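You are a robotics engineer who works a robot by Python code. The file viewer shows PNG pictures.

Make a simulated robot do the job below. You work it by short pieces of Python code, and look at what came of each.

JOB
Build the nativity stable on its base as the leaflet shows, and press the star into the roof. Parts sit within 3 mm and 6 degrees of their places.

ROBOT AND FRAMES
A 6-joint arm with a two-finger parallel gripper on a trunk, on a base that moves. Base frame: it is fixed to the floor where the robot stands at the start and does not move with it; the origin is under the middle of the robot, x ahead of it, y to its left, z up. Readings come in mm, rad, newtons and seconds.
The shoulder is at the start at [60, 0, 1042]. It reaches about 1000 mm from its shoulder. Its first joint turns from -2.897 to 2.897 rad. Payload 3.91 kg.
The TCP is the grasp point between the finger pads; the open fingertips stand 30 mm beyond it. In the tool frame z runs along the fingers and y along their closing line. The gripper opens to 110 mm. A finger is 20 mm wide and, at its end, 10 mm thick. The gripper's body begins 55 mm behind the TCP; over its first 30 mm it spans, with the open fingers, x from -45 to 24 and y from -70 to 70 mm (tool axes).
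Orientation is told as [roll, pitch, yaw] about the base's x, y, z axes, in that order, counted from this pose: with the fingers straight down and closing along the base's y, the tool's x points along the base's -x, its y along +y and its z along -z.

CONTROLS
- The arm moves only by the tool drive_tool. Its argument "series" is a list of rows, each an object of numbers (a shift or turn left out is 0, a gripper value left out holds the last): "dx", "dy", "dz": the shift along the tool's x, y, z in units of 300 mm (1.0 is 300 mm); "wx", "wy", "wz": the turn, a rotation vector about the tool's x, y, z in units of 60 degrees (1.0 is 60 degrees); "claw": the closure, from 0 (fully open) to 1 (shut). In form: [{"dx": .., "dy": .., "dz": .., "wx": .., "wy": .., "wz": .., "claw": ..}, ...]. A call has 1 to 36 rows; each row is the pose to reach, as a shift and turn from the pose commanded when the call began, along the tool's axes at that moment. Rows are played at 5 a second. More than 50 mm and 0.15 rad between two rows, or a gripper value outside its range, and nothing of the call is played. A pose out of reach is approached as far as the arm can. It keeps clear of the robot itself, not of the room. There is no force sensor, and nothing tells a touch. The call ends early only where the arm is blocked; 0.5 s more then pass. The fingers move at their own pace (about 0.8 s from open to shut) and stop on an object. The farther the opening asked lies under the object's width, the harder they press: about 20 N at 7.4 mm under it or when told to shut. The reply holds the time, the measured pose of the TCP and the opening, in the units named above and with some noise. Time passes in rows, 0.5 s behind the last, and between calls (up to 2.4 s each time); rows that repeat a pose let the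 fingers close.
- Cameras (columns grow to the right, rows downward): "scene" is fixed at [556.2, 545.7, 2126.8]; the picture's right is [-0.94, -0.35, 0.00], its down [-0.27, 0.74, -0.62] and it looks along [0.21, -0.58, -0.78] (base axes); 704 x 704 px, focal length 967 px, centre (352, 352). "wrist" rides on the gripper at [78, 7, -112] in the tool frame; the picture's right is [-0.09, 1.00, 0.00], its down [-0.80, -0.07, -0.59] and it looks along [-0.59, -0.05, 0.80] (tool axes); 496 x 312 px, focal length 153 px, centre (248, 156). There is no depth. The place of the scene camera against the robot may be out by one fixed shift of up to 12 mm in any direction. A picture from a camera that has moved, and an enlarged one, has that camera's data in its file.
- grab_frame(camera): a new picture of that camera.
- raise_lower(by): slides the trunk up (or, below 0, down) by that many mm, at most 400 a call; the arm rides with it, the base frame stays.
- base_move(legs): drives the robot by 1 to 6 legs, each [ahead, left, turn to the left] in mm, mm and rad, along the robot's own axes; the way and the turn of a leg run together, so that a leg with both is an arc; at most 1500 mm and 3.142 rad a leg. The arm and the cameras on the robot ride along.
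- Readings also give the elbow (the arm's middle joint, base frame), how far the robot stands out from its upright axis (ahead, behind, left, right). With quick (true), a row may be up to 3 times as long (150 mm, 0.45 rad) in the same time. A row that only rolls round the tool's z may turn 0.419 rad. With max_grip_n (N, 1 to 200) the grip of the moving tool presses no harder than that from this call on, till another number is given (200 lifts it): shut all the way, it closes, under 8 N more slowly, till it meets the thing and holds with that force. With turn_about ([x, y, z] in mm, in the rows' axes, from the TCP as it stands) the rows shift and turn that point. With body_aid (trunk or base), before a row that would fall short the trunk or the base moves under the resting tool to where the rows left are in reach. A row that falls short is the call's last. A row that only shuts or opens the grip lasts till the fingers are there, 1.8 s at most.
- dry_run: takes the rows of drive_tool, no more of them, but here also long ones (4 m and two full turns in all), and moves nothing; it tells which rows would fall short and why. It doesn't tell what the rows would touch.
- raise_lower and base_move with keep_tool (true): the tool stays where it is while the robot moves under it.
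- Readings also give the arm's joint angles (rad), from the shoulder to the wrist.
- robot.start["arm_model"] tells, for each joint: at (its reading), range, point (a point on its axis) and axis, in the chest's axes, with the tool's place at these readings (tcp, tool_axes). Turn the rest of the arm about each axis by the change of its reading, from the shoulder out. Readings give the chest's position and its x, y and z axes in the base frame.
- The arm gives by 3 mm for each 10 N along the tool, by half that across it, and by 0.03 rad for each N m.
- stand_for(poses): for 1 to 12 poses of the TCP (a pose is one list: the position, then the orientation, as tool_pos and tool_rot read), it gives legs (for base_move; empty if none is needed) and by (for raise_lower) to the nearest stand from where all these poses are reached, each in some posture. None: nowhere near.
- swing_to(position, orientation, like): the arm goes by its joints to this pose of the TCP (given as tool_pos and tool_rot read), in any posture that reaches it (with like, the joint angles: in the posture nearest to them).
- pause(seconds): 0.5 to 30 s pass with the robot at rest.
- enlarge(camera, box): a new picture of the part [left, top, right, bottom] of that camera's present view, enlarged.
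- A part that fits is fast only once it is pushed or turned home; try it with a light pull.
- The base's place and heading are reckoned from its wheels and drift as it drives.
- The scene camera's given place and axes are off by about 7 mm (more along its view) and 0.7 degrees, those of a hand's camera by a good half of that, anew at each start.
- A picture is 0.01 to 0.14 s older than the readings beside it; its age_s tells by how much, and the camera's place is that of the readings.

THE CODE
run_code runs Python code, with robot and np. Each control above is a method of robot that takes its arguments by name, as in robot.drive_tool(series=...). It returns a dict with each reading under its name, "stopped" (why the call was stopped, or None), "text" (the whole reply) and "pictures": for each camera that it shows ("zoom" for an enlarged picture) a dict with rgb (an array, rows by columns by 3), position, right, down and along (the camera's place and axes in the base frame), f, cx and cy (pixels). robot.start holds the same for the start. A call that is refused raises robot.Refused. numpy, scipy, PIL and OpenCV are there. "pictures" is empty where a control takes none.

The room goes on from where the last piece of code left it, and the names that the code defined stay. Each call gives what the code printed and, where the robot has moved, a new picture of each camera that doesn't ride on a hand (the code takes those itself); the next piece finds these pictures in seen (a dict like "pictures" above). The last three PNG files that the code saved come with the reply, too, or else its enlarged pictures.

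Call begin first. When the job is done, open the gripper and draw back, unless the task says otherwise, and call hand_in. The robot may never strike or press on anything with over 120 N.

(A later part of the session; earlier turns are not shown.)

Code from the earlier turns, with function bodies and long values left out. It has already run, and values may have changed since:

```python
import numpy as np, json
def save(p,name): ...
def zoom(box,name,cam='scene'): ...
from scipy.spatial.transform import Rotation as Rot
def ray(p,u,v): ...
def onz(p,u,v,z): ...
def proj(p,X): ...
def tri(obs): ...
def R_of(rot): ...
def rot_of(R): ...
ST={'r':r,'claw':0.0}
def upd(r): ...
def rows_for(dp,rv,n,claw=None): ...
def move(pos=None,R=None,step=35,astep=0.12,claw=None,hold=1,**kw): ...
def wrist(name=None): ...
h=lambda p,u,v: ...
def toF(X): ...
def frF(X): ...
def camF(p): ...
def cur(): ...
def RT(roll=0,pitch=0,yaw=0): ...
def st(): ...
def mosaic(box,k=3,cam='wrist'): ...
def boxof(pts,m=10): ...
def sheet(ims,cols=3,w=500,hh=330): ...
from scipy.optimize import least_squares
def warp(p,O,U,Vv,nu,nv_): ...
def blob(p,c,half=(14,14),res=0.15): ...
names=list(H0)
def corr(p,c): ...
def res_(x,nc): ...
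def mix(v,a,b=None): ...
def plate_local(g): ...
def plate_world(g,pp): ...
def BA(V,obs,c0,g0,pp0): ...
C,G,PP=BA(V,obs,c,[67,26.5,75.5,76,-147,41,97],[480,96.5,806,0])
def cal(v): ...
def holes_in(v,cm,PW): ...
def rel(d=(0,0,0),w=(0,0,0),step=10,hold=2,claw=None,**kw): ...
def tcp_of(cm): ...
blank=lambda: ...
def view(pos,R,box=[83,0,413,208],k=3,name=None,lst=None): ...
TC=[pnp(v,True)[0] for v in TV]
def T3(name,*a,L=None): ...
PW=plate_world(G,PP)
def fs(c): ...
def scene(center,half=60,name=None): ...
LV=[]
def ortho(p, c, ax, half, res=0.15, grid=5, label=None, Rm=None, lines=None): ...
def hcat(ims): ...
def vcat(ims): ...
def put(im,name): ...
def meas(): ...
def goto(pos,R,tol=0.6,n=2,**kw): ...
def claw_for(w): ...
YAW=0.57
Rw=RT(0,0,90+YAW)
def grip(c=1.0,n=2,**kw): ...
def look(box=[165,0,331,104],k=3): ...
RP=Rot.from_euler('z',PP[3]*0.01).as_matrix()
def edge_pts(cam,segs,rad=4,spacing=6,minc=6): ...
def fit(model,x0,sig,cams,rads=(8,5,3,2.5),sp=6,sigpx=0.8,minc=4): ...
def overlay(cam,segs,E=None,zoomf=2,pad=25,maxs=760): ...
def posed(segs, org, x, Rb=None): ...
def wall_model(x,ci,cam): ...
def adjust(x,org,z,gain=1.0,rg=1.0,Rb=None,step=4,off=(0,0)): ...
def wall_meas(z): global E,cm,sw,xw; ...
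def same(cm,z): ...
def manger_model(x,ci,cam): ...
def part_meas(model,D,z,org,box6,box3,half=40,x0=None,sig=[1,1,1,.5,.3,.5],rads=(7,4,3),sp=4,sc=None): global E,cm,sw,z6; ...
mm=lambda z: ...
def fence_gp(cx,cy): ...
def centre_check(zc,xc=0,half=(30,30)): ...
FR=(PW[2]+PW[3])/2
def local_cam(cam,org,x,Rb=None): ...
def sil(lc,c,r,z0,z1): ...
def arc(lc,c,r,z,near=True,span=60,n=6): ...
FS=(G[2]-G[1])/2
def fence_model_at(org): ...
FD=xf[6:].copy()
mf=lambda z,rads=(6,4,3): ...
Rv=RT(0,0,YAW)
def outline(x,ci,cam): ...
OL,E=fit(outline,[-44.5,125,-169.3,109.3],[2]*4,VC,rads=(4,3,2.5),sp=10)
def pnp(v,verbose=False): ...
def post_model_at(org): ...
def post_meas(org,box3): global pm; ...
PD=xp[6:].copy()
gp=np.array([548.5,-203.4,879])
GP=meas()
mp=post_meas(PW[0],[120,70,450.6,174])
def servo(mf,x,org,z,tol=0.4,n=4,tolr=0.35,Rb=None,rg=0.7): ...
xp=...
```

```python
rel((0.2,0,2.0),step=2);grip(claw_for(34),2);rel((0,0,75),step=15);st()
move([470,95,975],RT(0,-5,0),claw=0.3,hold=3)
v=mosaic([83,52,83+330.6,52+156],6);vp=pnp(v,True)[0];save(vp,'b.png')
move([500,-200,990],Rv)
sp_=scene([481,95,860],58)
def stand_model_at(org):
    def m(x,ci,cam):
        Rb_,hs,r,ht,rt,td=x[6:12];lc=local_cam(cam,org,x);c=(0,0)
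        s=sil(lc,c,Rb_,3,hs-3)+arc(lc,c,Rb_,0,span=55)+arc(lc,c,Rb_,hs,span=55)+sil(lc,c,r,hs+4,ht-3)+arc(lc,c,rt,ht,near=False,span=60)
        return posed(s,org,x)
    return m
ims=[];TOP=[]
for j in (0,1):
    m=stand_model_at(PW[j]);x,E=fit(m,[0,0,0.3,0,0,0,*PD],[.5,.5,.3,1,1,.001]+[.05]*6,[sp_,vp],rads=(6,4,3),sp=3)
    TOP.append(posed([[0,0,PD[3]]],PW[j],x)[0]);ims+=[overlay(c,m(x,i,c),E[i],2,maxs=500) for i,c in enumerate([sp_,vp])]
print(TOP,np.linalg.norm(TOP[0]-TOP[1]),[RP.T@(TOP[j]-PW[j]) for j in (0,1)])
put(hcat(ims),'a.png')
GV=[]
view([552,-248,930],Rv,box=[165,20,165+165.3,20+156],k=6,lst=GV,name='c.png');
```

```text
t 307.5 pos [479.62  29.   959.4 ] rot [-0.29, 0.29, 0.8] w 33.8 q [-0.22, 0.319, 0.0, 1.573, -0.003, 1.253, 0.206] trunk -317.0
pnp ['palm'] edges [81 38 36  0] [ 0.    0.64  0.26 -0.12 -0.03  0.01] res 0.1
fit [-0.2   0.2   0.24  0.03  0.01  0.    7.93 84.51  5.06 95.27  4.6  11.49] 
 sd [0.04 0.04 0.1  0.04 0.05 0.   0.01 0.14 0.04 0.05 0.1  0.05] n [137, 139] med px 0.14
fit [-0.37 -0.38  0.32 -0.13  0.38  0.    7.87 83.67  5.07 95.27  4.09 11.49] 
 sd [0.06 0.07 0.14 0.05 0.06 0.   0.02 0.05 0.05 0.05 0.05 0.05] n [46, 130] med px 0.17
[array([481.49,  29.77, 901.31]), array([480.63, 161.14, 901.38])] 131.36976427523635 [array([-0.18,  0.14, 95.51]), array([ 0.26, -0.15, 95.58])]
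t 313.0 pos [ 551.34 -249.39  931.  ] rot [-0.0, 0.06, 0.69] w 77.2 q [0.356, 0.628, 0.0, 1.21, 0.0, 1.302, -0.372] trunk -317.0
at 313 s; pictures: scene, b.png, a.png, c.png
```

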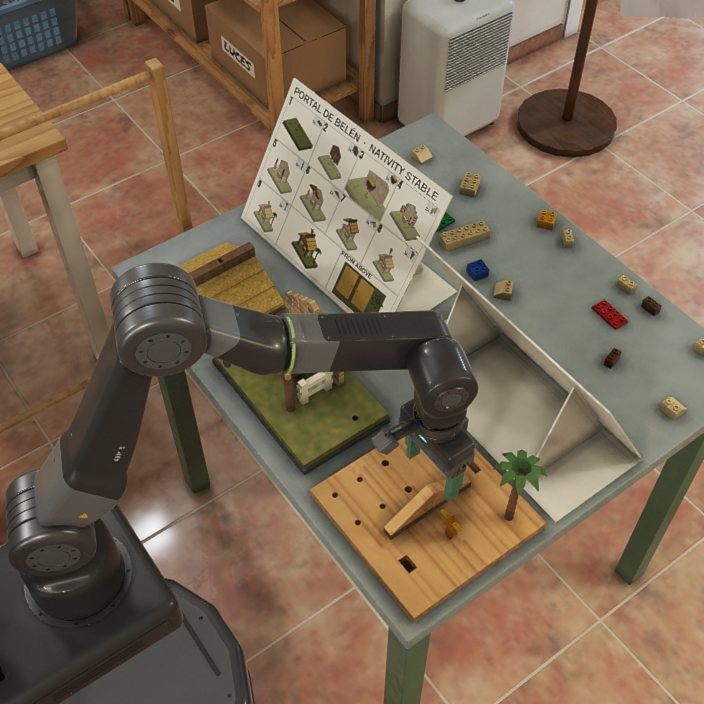

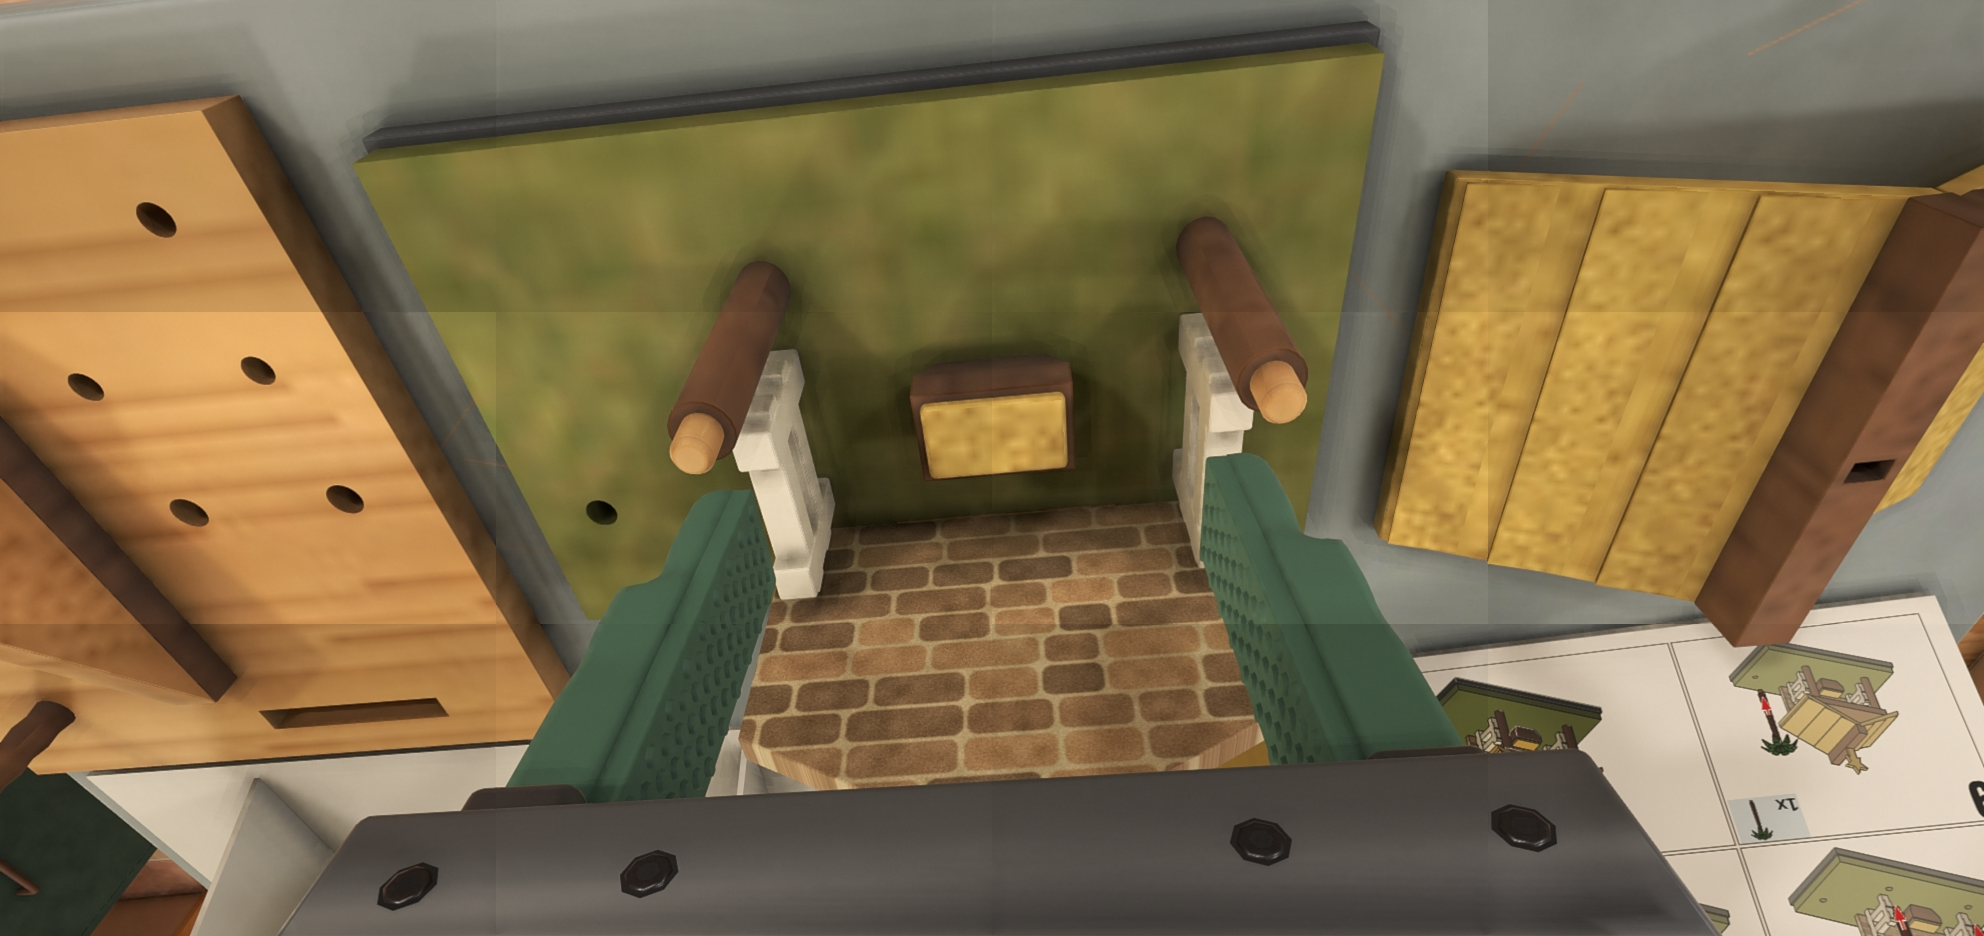

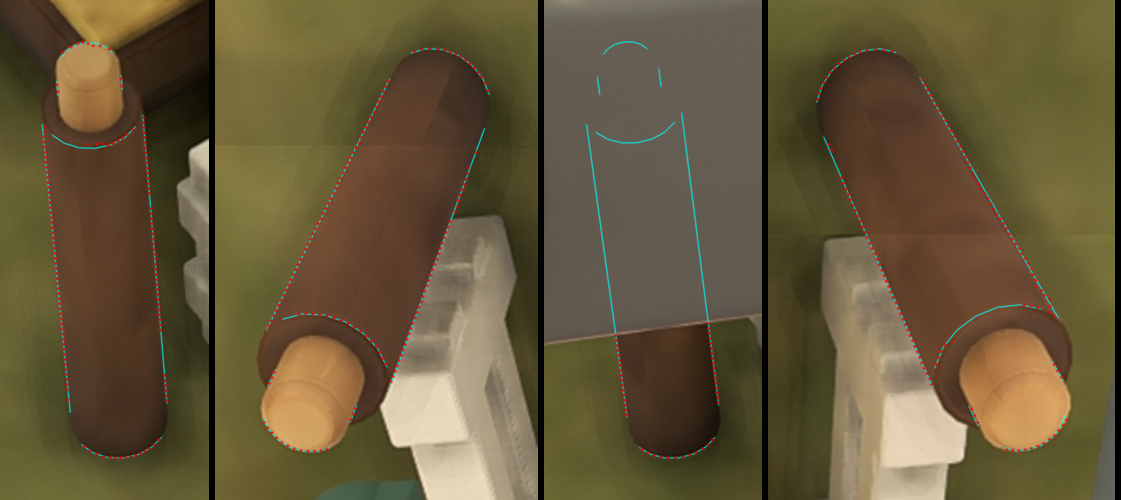

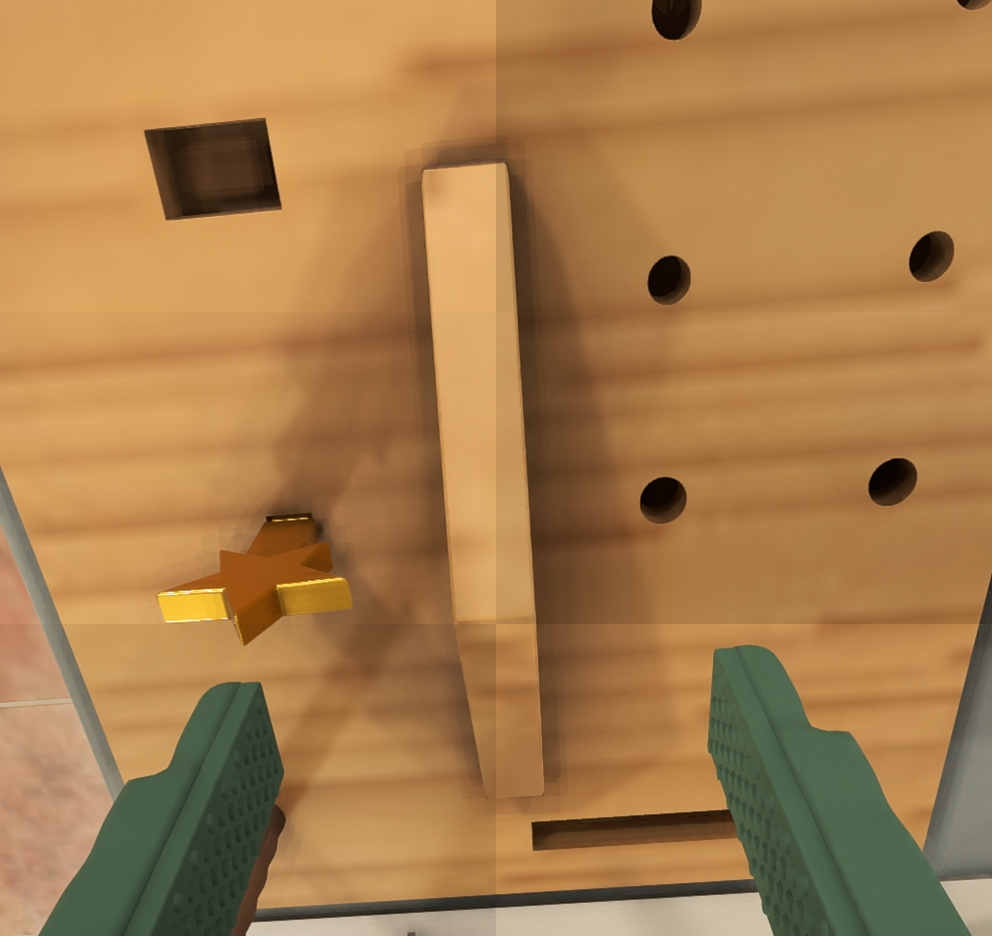

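```python
def prism_edges(prof,t,lc0,trim=1.5,only_sil=False):
    # convex profile in (y,z), counter-clockwise, extruded along x by +-t/2; lc0: camera place (fixed) for visibility
    n=len(prof);P=np.array(prof,float);out=[]
    side=[]
    for i in range(n):
        e=P[(i+1)%n]-P[i];nr=np.array([e[1],-e[0]]);side.append(nr@(lc0[1:]-P[i])>0)
    return side,[lc0[0]<-t/2,lc0[0]>t/2]
def prism_segs(prof,t,vis,trim=1.5,only_sil=False):
    side,cap=vis;n=len(prof);out=[]
    def add(a,b,v1,v2):
        if (v1!=v2) or (v1 and v2 and not only_sil):
            a=np.array(a,float);b=np.array(b,float);d=(b-a)/np.linalg.norm(b-a);out.append([a+d*trim,b-d*trim])
    for i in range(n):
        j=(i+1)%n
        for k,g in enumerate((-1,1)): add((g*t/2,*prof[i]),(g*t/2,*prof[j]),side[i],cap[k])
        add((-t/2,*prof[i]),(t/2,*prof[i]),side[i],side[i-1])
    return out
def gprof(L,he,hp): return [(-L/2,0),(L/2,0),(L/2,he),(0,hp),(-L/2,he)]
def gable_model_at(org,Rb,xinit,only_sil=False):
    def m(x,ci,cam):
        L,T_,he,hp=x[6:10];vis=prism_edges(gprof(*np.array(xinit)[[6,8,9]]),xinit[7],local_cam(cam,org,np.array(xinit,float),Rb))
        return posed(prism_segs(gprof(L,he,hp),T_,vis,only_sil=only_sil),org,x,Rb)
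    return m
RG=Rot.from_euler('z',np.radians(-90+YAW)).as_matrix();og=np.array([552.3,-248.3,797.5])
x0=[0,0,0,0,0,0,158.7,16,16,60];gm=gable_model_at(og,RG,x0,True)
cams=[cal(GV[0]),TC[3],TC[5],TC[0]]
xg,E=fit(gm,x0,[2,2,1.5,.3,.3,1,2,1,2,2],cams,rads=(6,4,3),sp=5,sigpx=1.2)
put(vcat([hcat([overlay(c,gm(xg,i,c),E[i],2,maxs=600) for i,c in enumerate(cams)])]),'a.png')
print(posed([[0,0,0]],og,xg,RG))
put(hcat([ortho(TC[2],[549,-304,830],'yz',(35,45),res=.15),ortho(cams[0],[549,-304,830],'yz',(35,45),res=.15),ortho(TC[3],[553,-304,840],'xz',(15,45),res=.15)]),'b.png')
```

```text
fit [  0.54   0.26   1.61   0.38  -0.18  -0.13 159.18  17.86  14.14  58.11] 
 sd [0.06 0.15 0.34 0.23 0.09 0.03 0.37 0.04 0.53 0.55] n [254, 76, 77, 96] med px 0.3
[[ 552.56 -248.83  799.11]]
at 313 s; pictures: a.png, b.png
```

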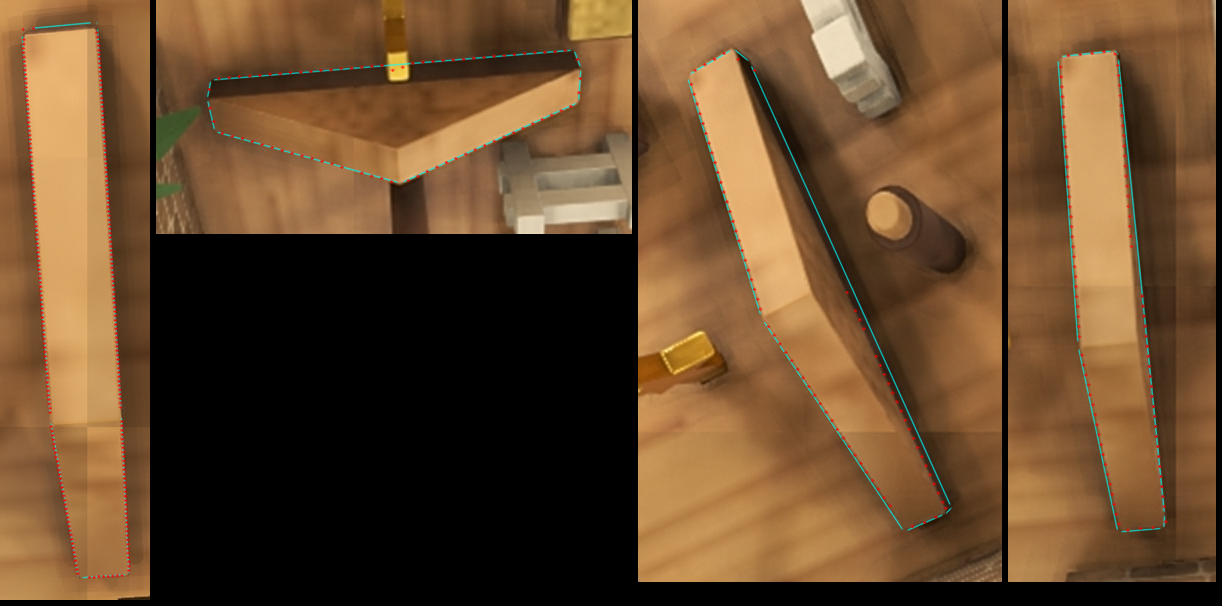

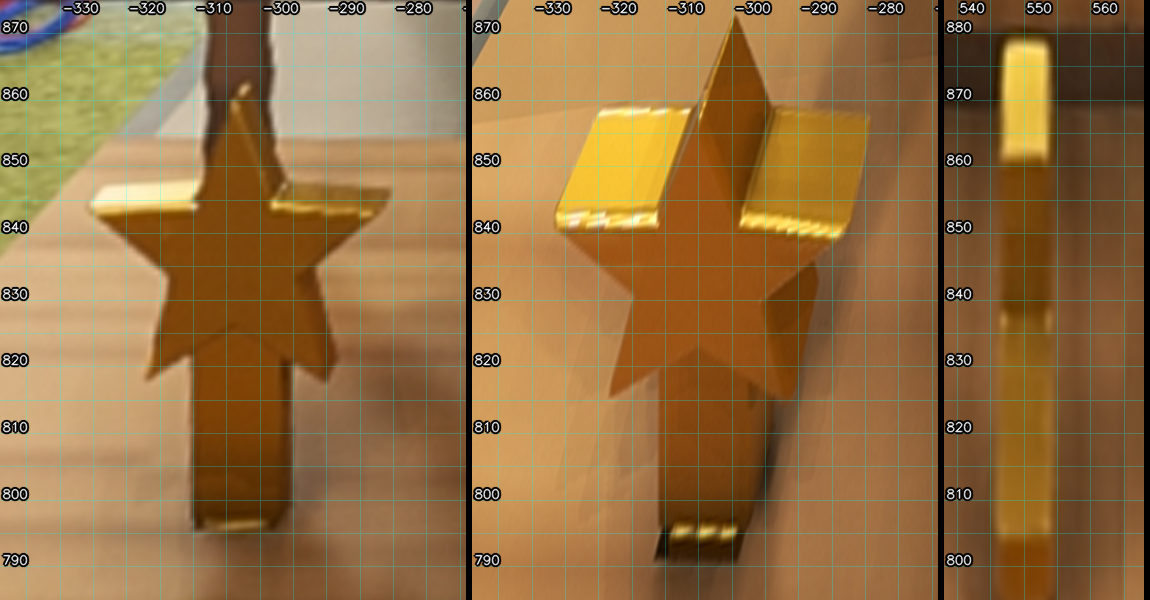

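```python
GD=xg[6:].copy()
gp=np.array([552.6,-248.6,845])
goto(gp+[0,0,60],Rv,claw=claw_for(29))
goto(gp,Rv,step=10);st();print(gp,meas()[0])
c_=centre_check(-7,5,(25,40))
```

```text
t 318.7 pos [ 553.   -249.37  845.2 ] rot [-0.06, 0.11, 0.29] w 29.6 q [0.354, 0.728, 0.0, 1.309, -0.002, 1.103, -0.363] trunk -317.0
[ 552.6 -248.6  845. ] [ 553.45 -248.86  844.96]
at 319 s; pictures: scene, a.png
```

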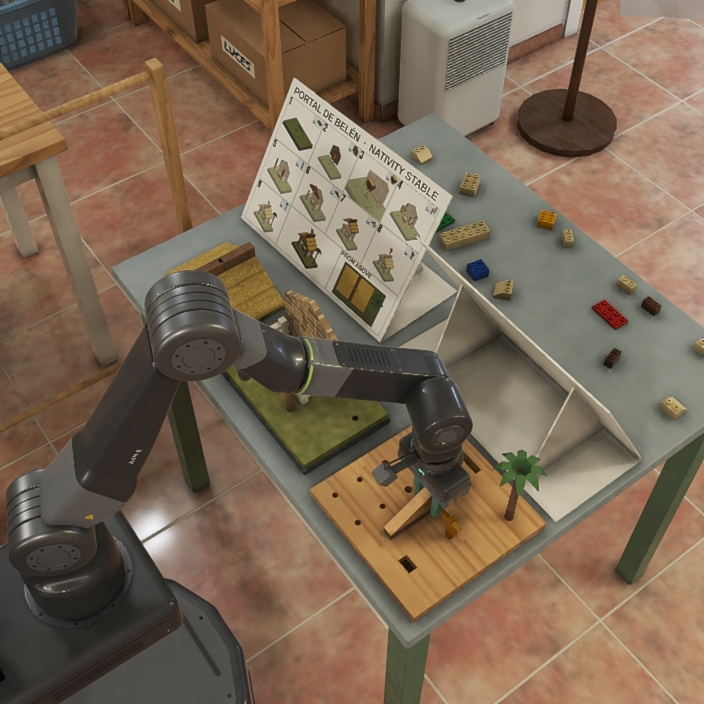

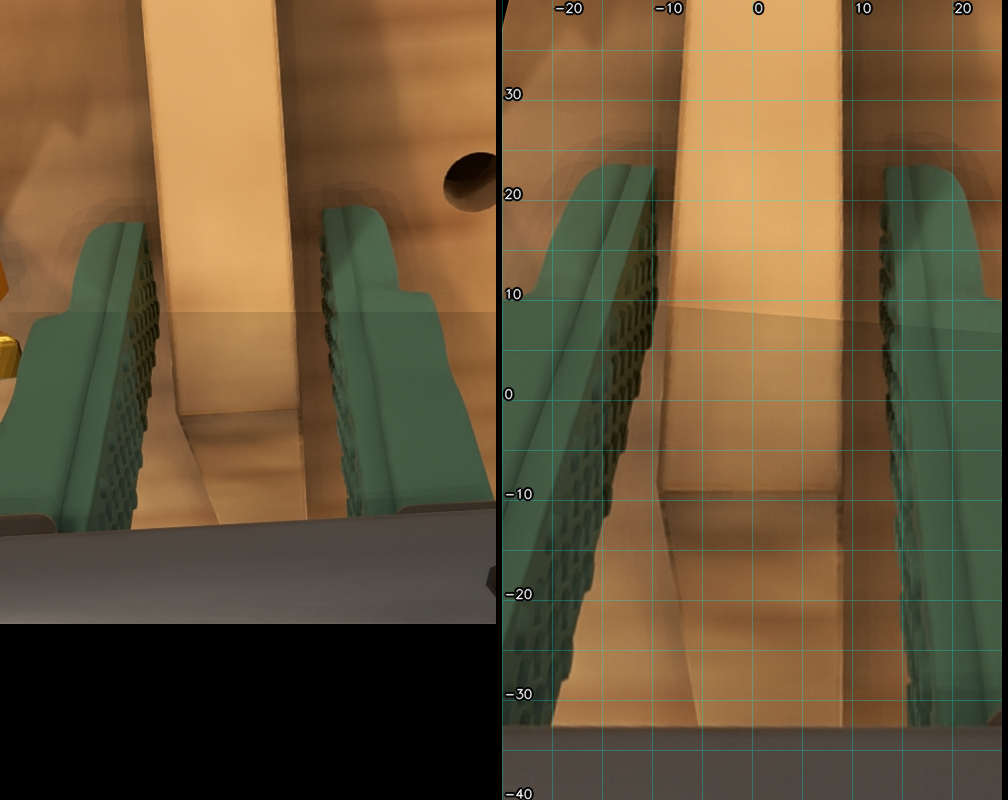

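```python
rel((-0.4,0.3,0));grip(1.0,3);st();GG=meas();print(GG[0],np.degrees(rot_of(GG[1])))
rel((0,0,6),step=3);rel((0,0,24),step=6);st()
v=mosaic([207,40,207+82.67,40+104],3);save(v,'c.png')
rel((0,0,130),step=30)
move([480,-130,1020],Rv)
move([470,-60,1020],Rw,astep=0.1)
GO=(TOP[0]+TOP[1])/2;GO[2]=805.8+0.3+84.0   # shoulder level between the posts
move([GO[0],GO[1],1000],Rw)
goto([GO[0],GO[1],GO[2]+46+20],Rw,step=12);st()
cm,p,R=look([83,0,83+330.6,208]);z6=same(cm,mosaic([207,30,207+82.67,30+156],6));sw=scene(GO+[0,0,25],58)
put(hcat([z6['rgb'],sw['rgb']]),'a.png');save(cm,'b.png')
```

```text
t 320.8 pos [ 552.53 -249.2   845.3 ] rot [0.06, 0.17, 0.29] w 17.5 q [0.354, 0.728, 0.0, 1.311, -0.002, 1.105, -0.363] trunk -317.0
[ 552.95 -248.69  845.07] [0.05 0.11 0.34]
t 323.6 pos [ 553.56 -251.28  874.9 ] rot [0.06, 0.17, 0.29] w 17.5 q [0.356, 0.691, 0.0, 1.276, -0.002, 1.175, -0.363] trunk -317.0
t 335.8 pos [481.6   97.39 956.7 ] rot [-0.06, -0.06, 90.3] w 17.5 q [-0.372, 0.346, 0.0, 1.552, 0.0, 1.244, -1.211] trunk -317.0
pnp [] edges [36  0  3 14] [-0.27  0.01 -0.03 -0.   -0.02 -0.09] res 0.41
tcp [481.35  96.16 956.42] [-0.07  0.06 90.44]
at 336 s; pictures: scene, c.png, a.png, b.png
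```

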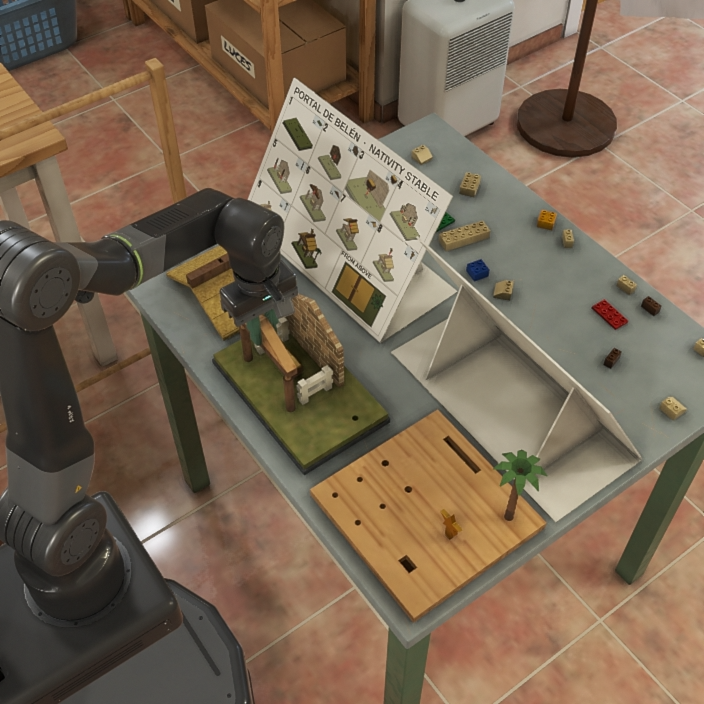

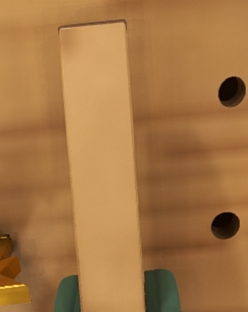

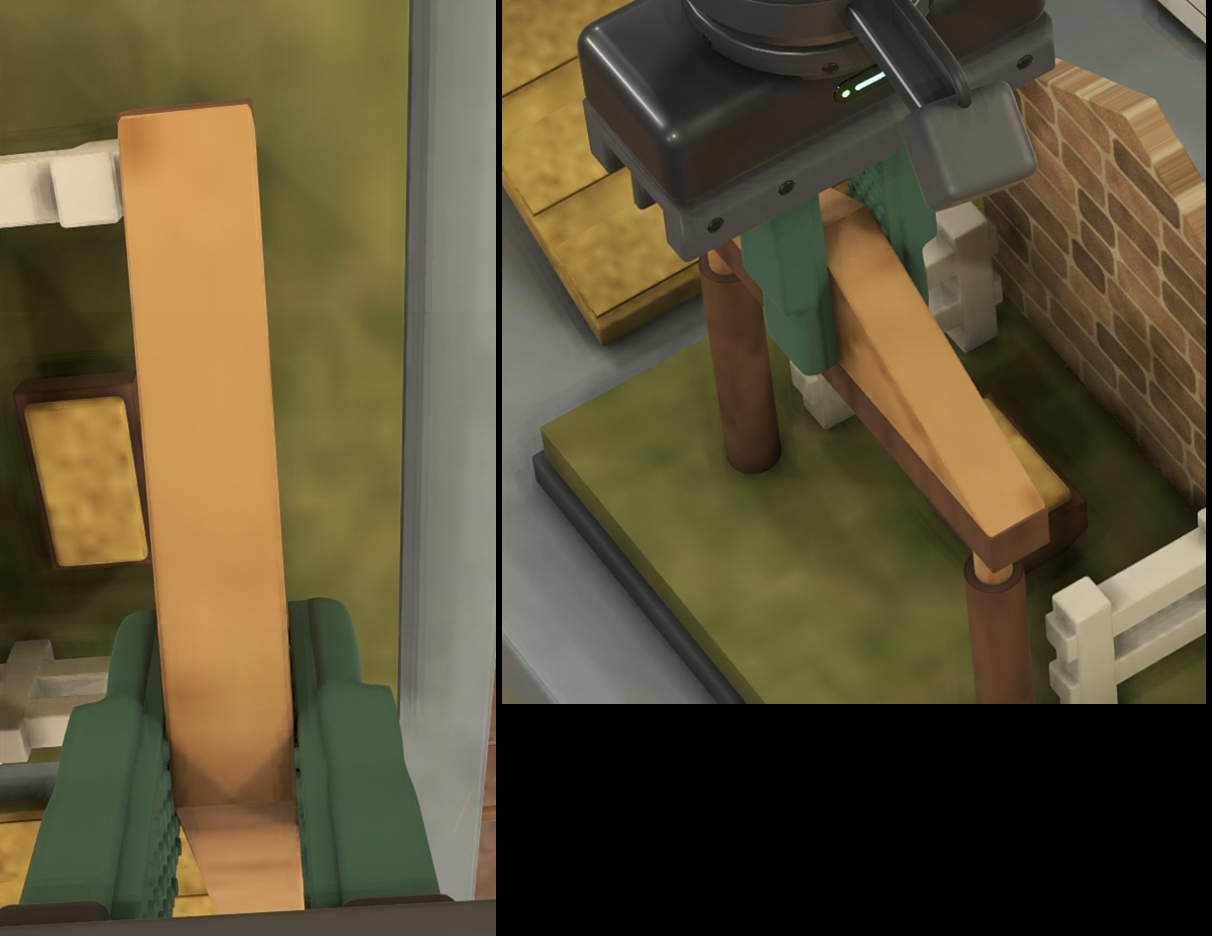

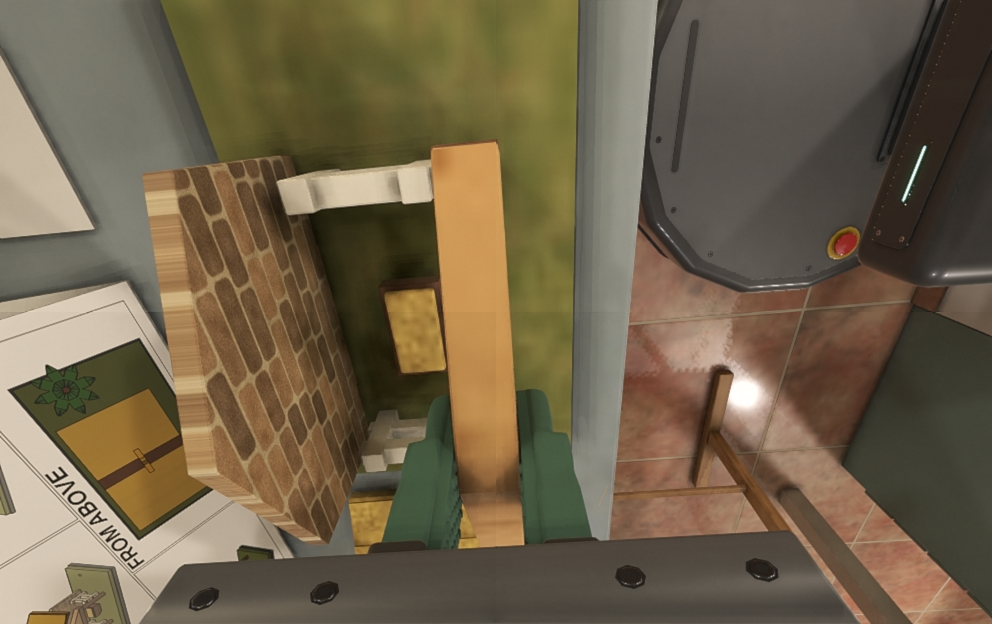

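```python
def fence_tops(org,x):
    a=FD[0]/2-0.15;ph=FD[1]-0.15;s=[]
    for g in(-1,1):
        c=g*FS
        s+=[[(c-a+1.5,-a,ph),(c+a-1.5,-a,ph)],[(c-a+1.5,a,ph),(c+a-1.5,a,ph)],[(c+a,-a+1.5,ph),(c+a,a-1.5,ph)],[(c-a,-a+1.5,ph),(c-a,a-1.5,ph)]]
    return posed(s,org,x)
def fR_model(x,ci,cam):
    a=FD[0]/2-0.15;ph=FD[1]-0.15
    if ci==0:
        s=[]
        for g in(-1,1):
            c=g*FS;s+=[[(c-a+1.5,-a,.15),(c+a-1.5,-a,.15)],[(c+a,-a,1.5),(c+a,-a,11)],[(c-a+1.5,a,ph),(c+a-1.5,a,ph)],[(c+a,-a+1.5,ph),(c+a,a-1.5,ph)]]
        s+=[[(-FS-a,-a+1.5,.15),(-FS-a,a-1.5,.15)]]
    else:
        s=[[(FS-a+1.5,-a,ph),(FS+a-1.5,-a,ph)],[(FS+a,-a+1.5,ph),(FS+a,a-1.5,ph)],[(-FS-a+5,-a,ph),(-FS+a-1.5,-a,ph)],[(-FS-a+1.5,a,.15),(-FS+a-1.5,a,.15)],[(FS-a+1.5,a,.15),(FS+a-1.5,a,.15)],[(FS+a,a,2),(FS+a,a,10)],[(-FS-a,0,.15),(-FS-a,a-1.5,.15)]]
    return posed(s,FR,x)
xFR,E=fit(fR_model,[0,0,.5,0,0,0],[.5,.5,.3,.5,.3,.5],[sp_,vp],rads=(5,3,3),sp=3)
ims=[overlay(c,fR_model(xFR,i,c),E[i],3,maxs=500) for i,c in enumerate([sp_,vp])]
put(hcat(ims+[overlay(cm,fence_tops(FR,xFR),None,4,maxs=600)]),'a.png')
```

```text
fit [-0.35 -0.26  0.63  0.11  0.05  0.01] 
 sd [0.07 0.05 0.08 0.09 0.1  0.09] n [49, 43] med px 0.1
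at 336 s; pictures: a.png
```

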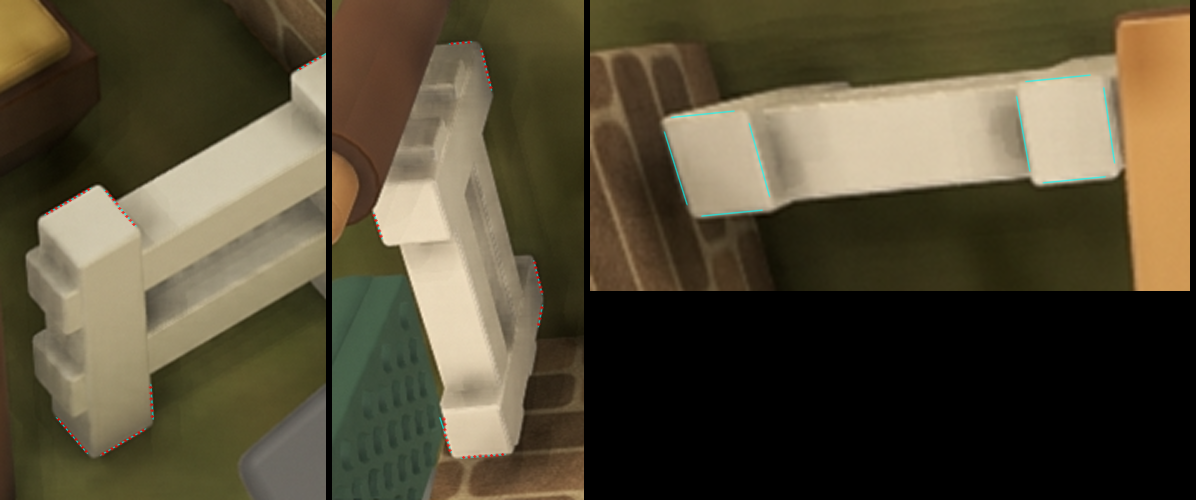

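```python
LM={'s':None}
def pnp(v,verbose=False):
    cm=cal(v);PWl=plate_world(G,PP);ob=holes_in(v,cm,PWl)
    J=[o[0] for o in ob];UV=np.array([o[1] for o in ob]).reshape(-1,2);sg=0.25*v['f']/460;d=np.zeros(6)
    segs=outline(OL,0,None);pri=np.array([.5,.5,.5,.15,.15,.15])
    allsegs=segs if LM['s'] is None else np.concatenate([segs,LM['s']])
    for rad in (0,4,2.5):
        c0=corr(cm,d);Ed=[]
        if rad:
            img=np.asarray(v['rgb']).astype(float)
            for si,u in edge_pts(c0,segs,rad,12,5):
                X=onz(c0,*u,PP[2]);inn=RP@np.array([[1,0,0],[0,1,0],[0,-1,0],[-1,0,0]][si]);w=proj(c0,X+3*inn).astype(int)
                if 0<=w[0]<img.shape[1] and 0<=w[1]<img.shape[0]:
                    c=img[w[1],w[0]]
                    if c[2]<0.62*c[1] and 0.85<c[0]/max(c[1],1)<1.15: Ed.append((si,u))
            if LM['s'] is not None: Ed+=[(si+4,u) for si,u in edge_pts(c0,LM['s'],rad,3,8)]
        I=[e[0] for e in Ed];U=np.array([e[1] for e in Ed]).reshape(-1,2)
        def f(d):
            c=corr(cm,d);out=[((proj(c,PWl[J])-UV)/sg).ravel()] if J else []
            if I:
                s_=proj(c,allsegs);a=s_[I,0];dd=s_[I,1]-a;dd/=np.linalg.norm(dd,axis=1)[:,None]
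                out.append((dd[:,0]*(U-a)[:,1]-dd[:,1]*(U-a)[:,0])/(3*sg))
            return np.concatenate(out+[d/pri])
        s=least_squares(f,d,loss='soft_l1',f_scale=2);d=s.x
    if verbose: print('pnp',[names[j] for j in J],'edges',np.bincount(I,minlength=4) if I else 0,d,'res',np.round(np.sqrt(np.mean(s.fun[:-6]**2)),2) if len(s.fun)>6 else None)
    return corr(cm,d),ob
LM['s']=fence_tops(FR,xFR)[[1,5,6]]
dT=TOP[1]-TOP[0];RGO=Rot.from_euler('z',np.arctan2(-dT[0],dT[1])).as_matrix();print(np.degrees(np.arctan2(-dT[0],dT[1])))
def gab_model(x,ci,cam):
    L,T_,he,hp=x[6:10];L/=2;t=T_/2;top=lambda y:hp-(hp-he)*abs(y)/L
    if ci==0: s=[[(-t,-L+2,0),(-t,-L+6,0)],[(-t,-L+24,0),(-t,-8,0)],[(-t+1.5,-L,0),(t-1.5,-L,0)],[(t,-L,1.5),(t,-L,he-1.5)],[(t,-L+2,top(L-2)),(t,-22,top(22))],[(-t+1.5,-L,he),(t-1.5,-L,he)],[(-t,L-40,0),(-t,L-22,0)]]
    else: s=[[(g*t,-L+2,top(L-2)),(g*t,-30,top(30))] for g in(-1,1)]+[[(-t+1.5,-L,0),(t-1.5,-L,0)],[(-t+1.5,0,hp),(t-1.5,0,hp)]]
    return posed(s,GO,x,RGO)
cm,p,R=look([83,0,83+330.6,208]);z6=same(cm,z6)
xg,E=fit(gab_model,[0.3,0,20,0,0,0,*GD],[1.5,1.5,1.5,.5,.3,.5,.4,.2,1,1],[sw,z6],rads=(7,4,3,2.5),sp=4)
put(hcat([overlay(c,gab_model(xg,i,c),E[i],3,pad=40,maxs=900) for i,c in enumerate([sw,z6])]),'a.png')
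```

```text
0.37507039115416785
pnp [] edges [36  0  3 14  7  6  8] [-0.36 -0.15 -0.25 -0.02 -0.01 -0.06] res 0.38
tcp [481.42  95.91 956.52] [-0.06  0.05 90.43]
fit [  0.89   0.05  19.35  -0.3   -0.24  -0.1  158.93  17.82  14.94  59.64] 
 sd [0.14 0.21 0.32 0.22 0.12 0.07 0.41 0.02 0.15 0.29] n [146, 260] med px 0.13
at 336 s; pictures: a.png
```

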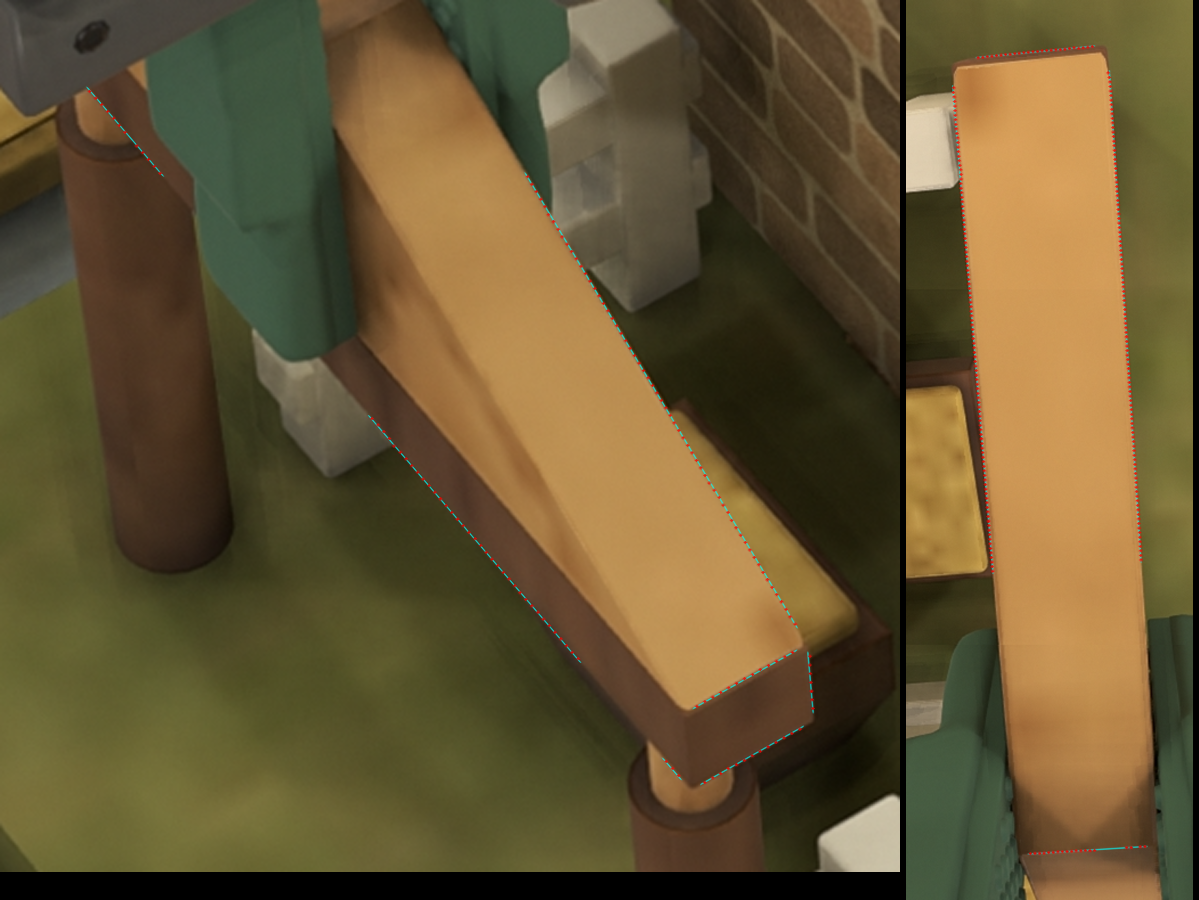

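```python
GD=xg[6:].copy()
mg=lambda z:part_meas(gab_model,GD,z,GO,[207,30,207+82.67,30+156],[83,0,83+330.6,208],half=58,sc=GO+[0,0,25],rads=(6,4,2.5))
xg=servo(mg,xg,GO,13.3,tol=0.35,tolr=0.22,Rb=RGO)
```

```text
pnp [] edges [35  0  2 14  7  7  8] [-0.58 -0.05 -0.81  0.08 -0.11 -0.05] res 0.5
tcp [480.89  95.06 950.81] [ 0.31 -0.12 90.76]
fit [  0.17   0.06  13.61   0.5    0.01   0.23 158.92  17.93  14.94  59.64] 
 sd [0.1  0.02 0.19 0.14 0.08 0.06 0.01 0.02 0.01 0.01] n [145, 258] med px 0.16
pnp [] edges [36  0  2 14  7  7  8] [-0.25 -0.05 -0.16  0.01 -0.12  0.01] res 0.43
tcp [480.84  95.99 950.13] [ 0.33 -0.11 90.77]
fit [  0.07   0.3   12.64  -0.34   0.09   0.19 158.93  17.83  14.94  59.64] 
 sd [0.07 0.02 0.15 0.12 0.07 0.05 0.01 0.01 0.01 0.01] n [144, 259] med px 0.16
at 337 s; pictures: scene, a.png
```

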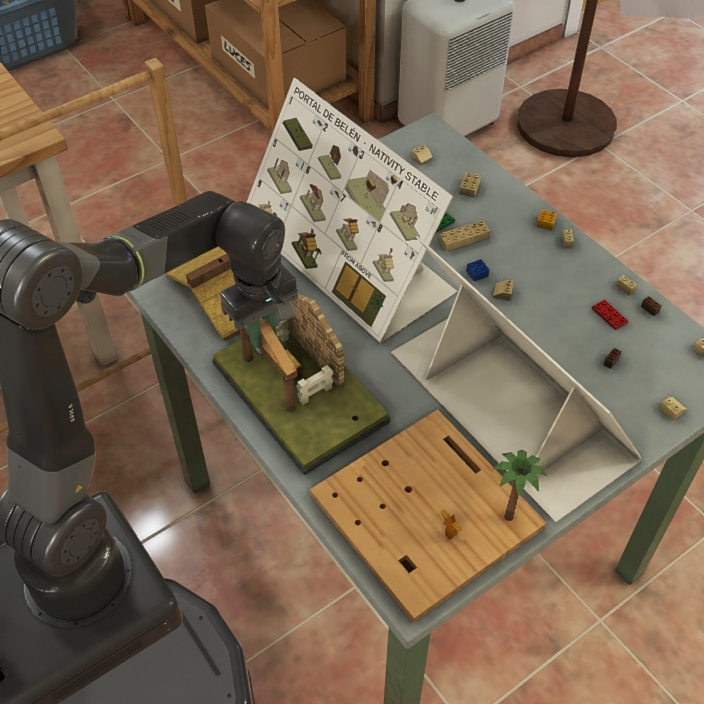

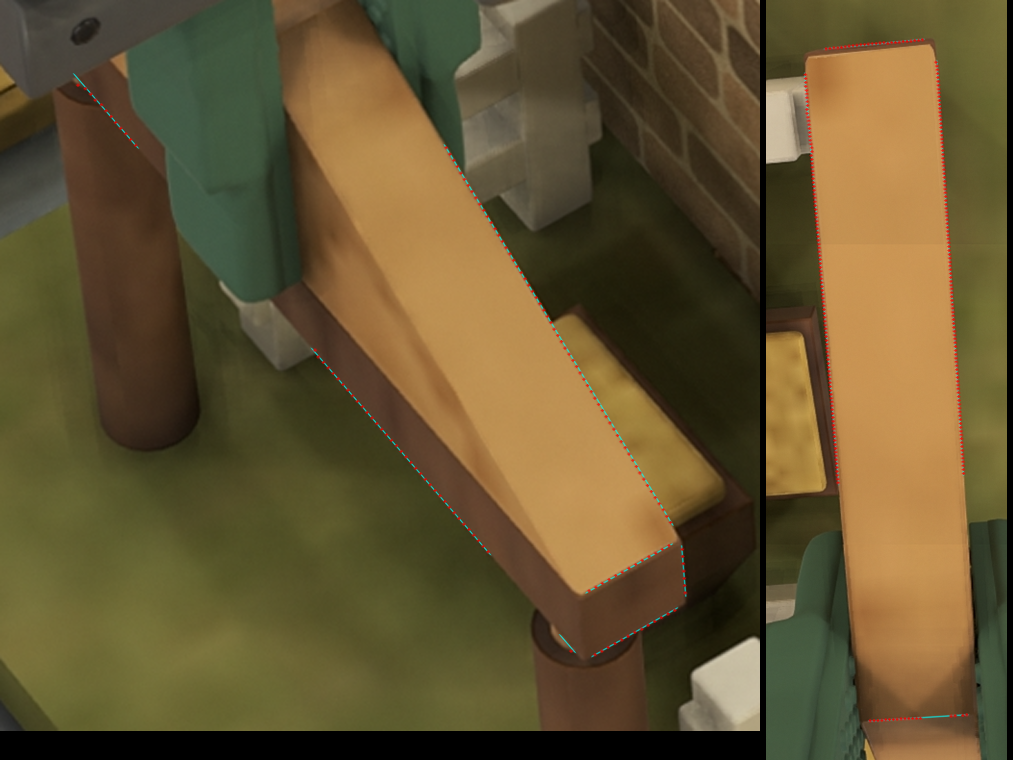

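```python
rel((0,-0.15,-5),step=1.2);z_=xg[2]-5;xg=mg(z_)
if xg[2]<z_+1.3 and abs(xg[3])<1.0:
    rel((0,0,-xg[2]-2.5),step=2);xg=mg(0.3)
```

```text
pnp [] edges [36  0  2 14  7  7  9] [-0.34 -0.24 -0.48  0.06 -0.08  0.01] res 0.48
tcp [480.54  96.83 945.37] [ 0.28 -0.11 90.76]
fit [ -0.19   1.12   8.12  -0.19   0.04   0.18 158.92  17.82  14.94  59.64] 
 sd [0.07 0.02 0.15 0.12 0.06 0.04 0.01 0.01 0.01 0.01] n [137, 260] med px 0.14
pnp [] edges [36  0  1 15  7  7  9] [ 0.1  -0.07 -0.72  0.07 -0.11  0.08] res 0.56
tcp [481.17  96.35 937.74] [ 0.18  0.16 90.69]
fit [  0.45   0.42   0.28  -0.6    0.     0.14 158.93  17.82  14.94  59.64] 
 sd [0.07 0.02 0.15 0.12 0.06 0.04 0.01 0.01 0.01 0.01] n [137, 259] med px 0.19
at 341 s; pictures: scene, a.png
```

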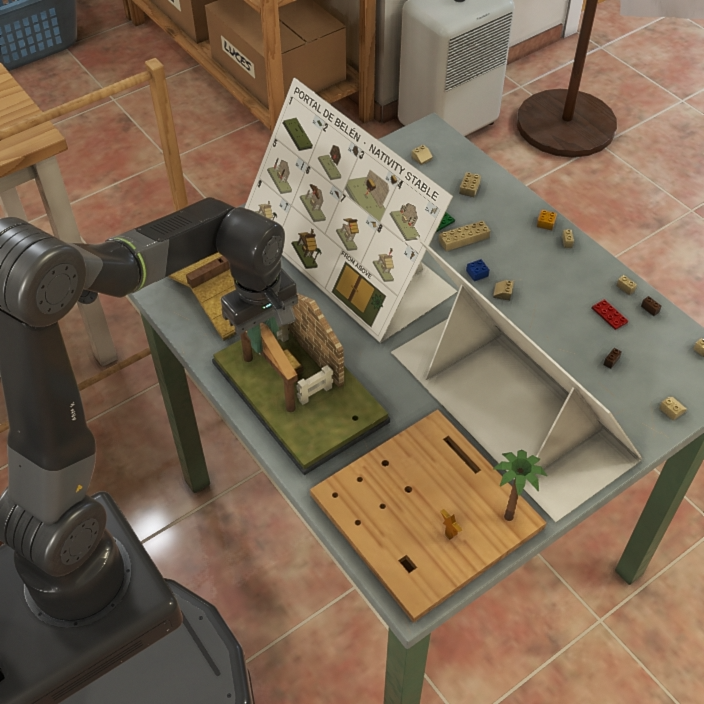

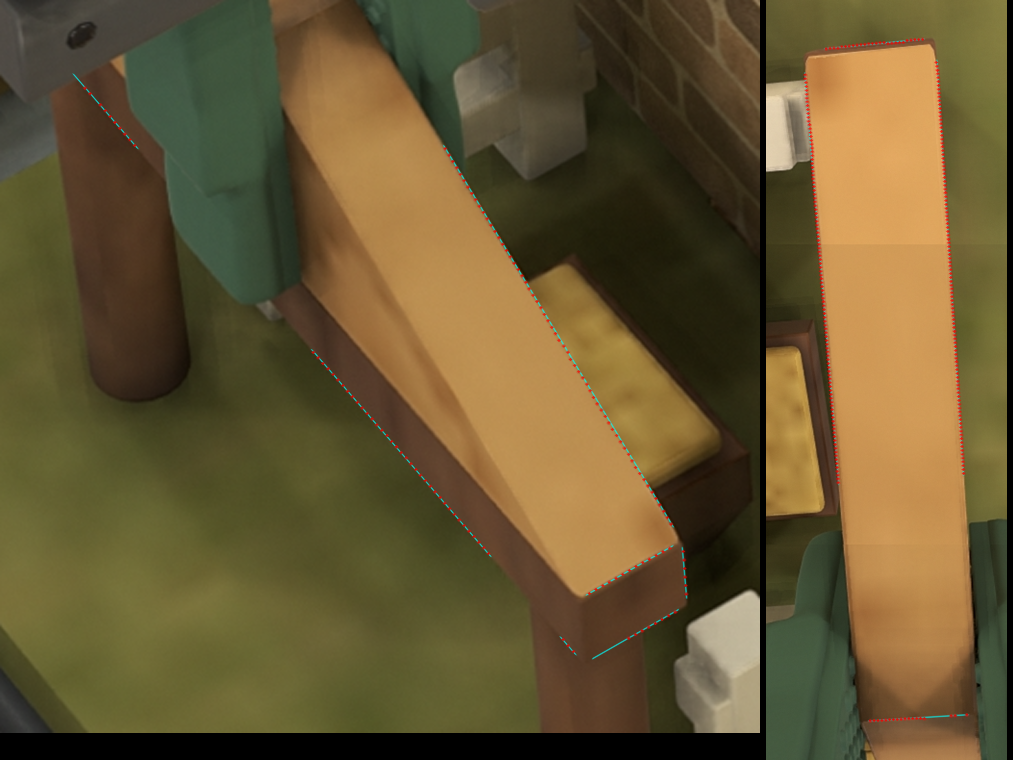

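```python
rel((-0.2,-0.2,2.0),step=2);grip(claw_for(36),2);rel((0,0,80),step=15);st()
move([470,200,1030],Rv,astep=0.1,claw=0.0)
view([600,150,960],RT(0,-20,0),box=[207,52,207+82.67,52+104],k=6,lst=LV,name='a.png');
```

```text
t 344.2 pos [ 479.91   94.7  1015.7 ] rot [0.34, 0.11, 90.76] w 35.5 q [-0.37, 0.291, 0.0, 1.44, 0.0, 1.414, -1.216] trunk -317.0
t 349.5 pos [596.16 156.13 973.8 ] rot [-2.46, -21.26, 0.4] w 106.1 q [-0.459, 0.475, 0.0, 1.41, -0.237, 0.951, 0.565] trunk -317.0
at 350 s; pictures: scene, a.png
```

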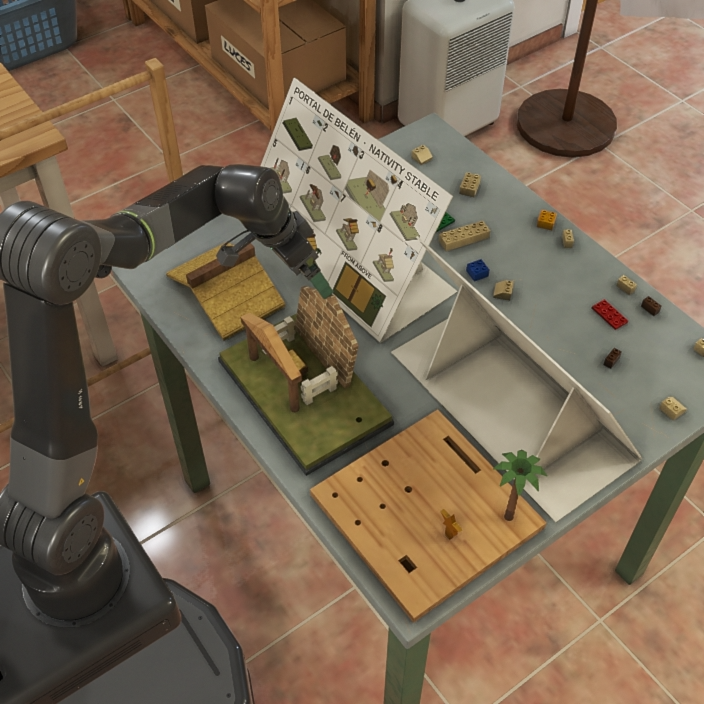

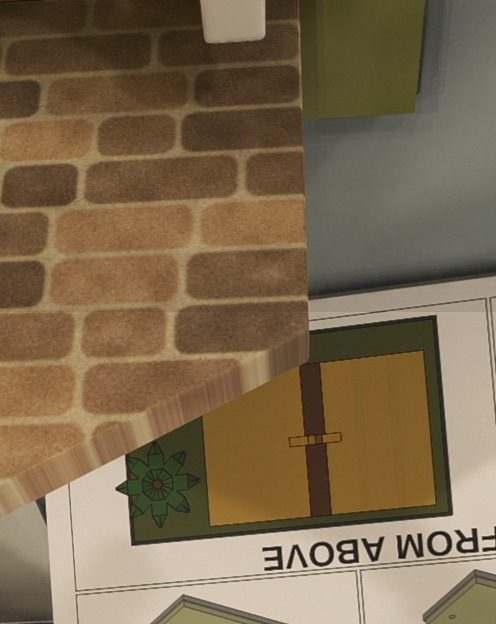

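```python
print(ST['r']['text'])
scene([580,95,930],45,'a.png');v=mosaic([83,52,83+330.6,52+156],3);save(v,'b.png')
```

```text
t: 349.5
tool_pos: [1030.1, -453.6, 973.8]
tool_rot: [-0.043, -0.371, -2.152]
gripper_width: 106.1
joint angles: [-0.459, 0.475, 0.0, 1.41, -0.237, 0.951, 0.565]
elbow: [1180.5, -75.2, 1310.3]
joints allow a turn about the tool's z of: [2.443, -3.491]
trunk travel left (down, up): [-317.0, 223.0]
robot x, y, heading: [1231.4, 128.5, -2.158]
stands out: [614.0, 280.0, 280.0, 280.0]
chest position: [1236.5, 124.7, 902.4]
chest axes: [[-0.5577, -0.83, 0.0022], [0.83, -0.5577, -0.0021], [0.003, 0.0007, 1.0]]
at 350 s; pictures: a.png, b.png
```

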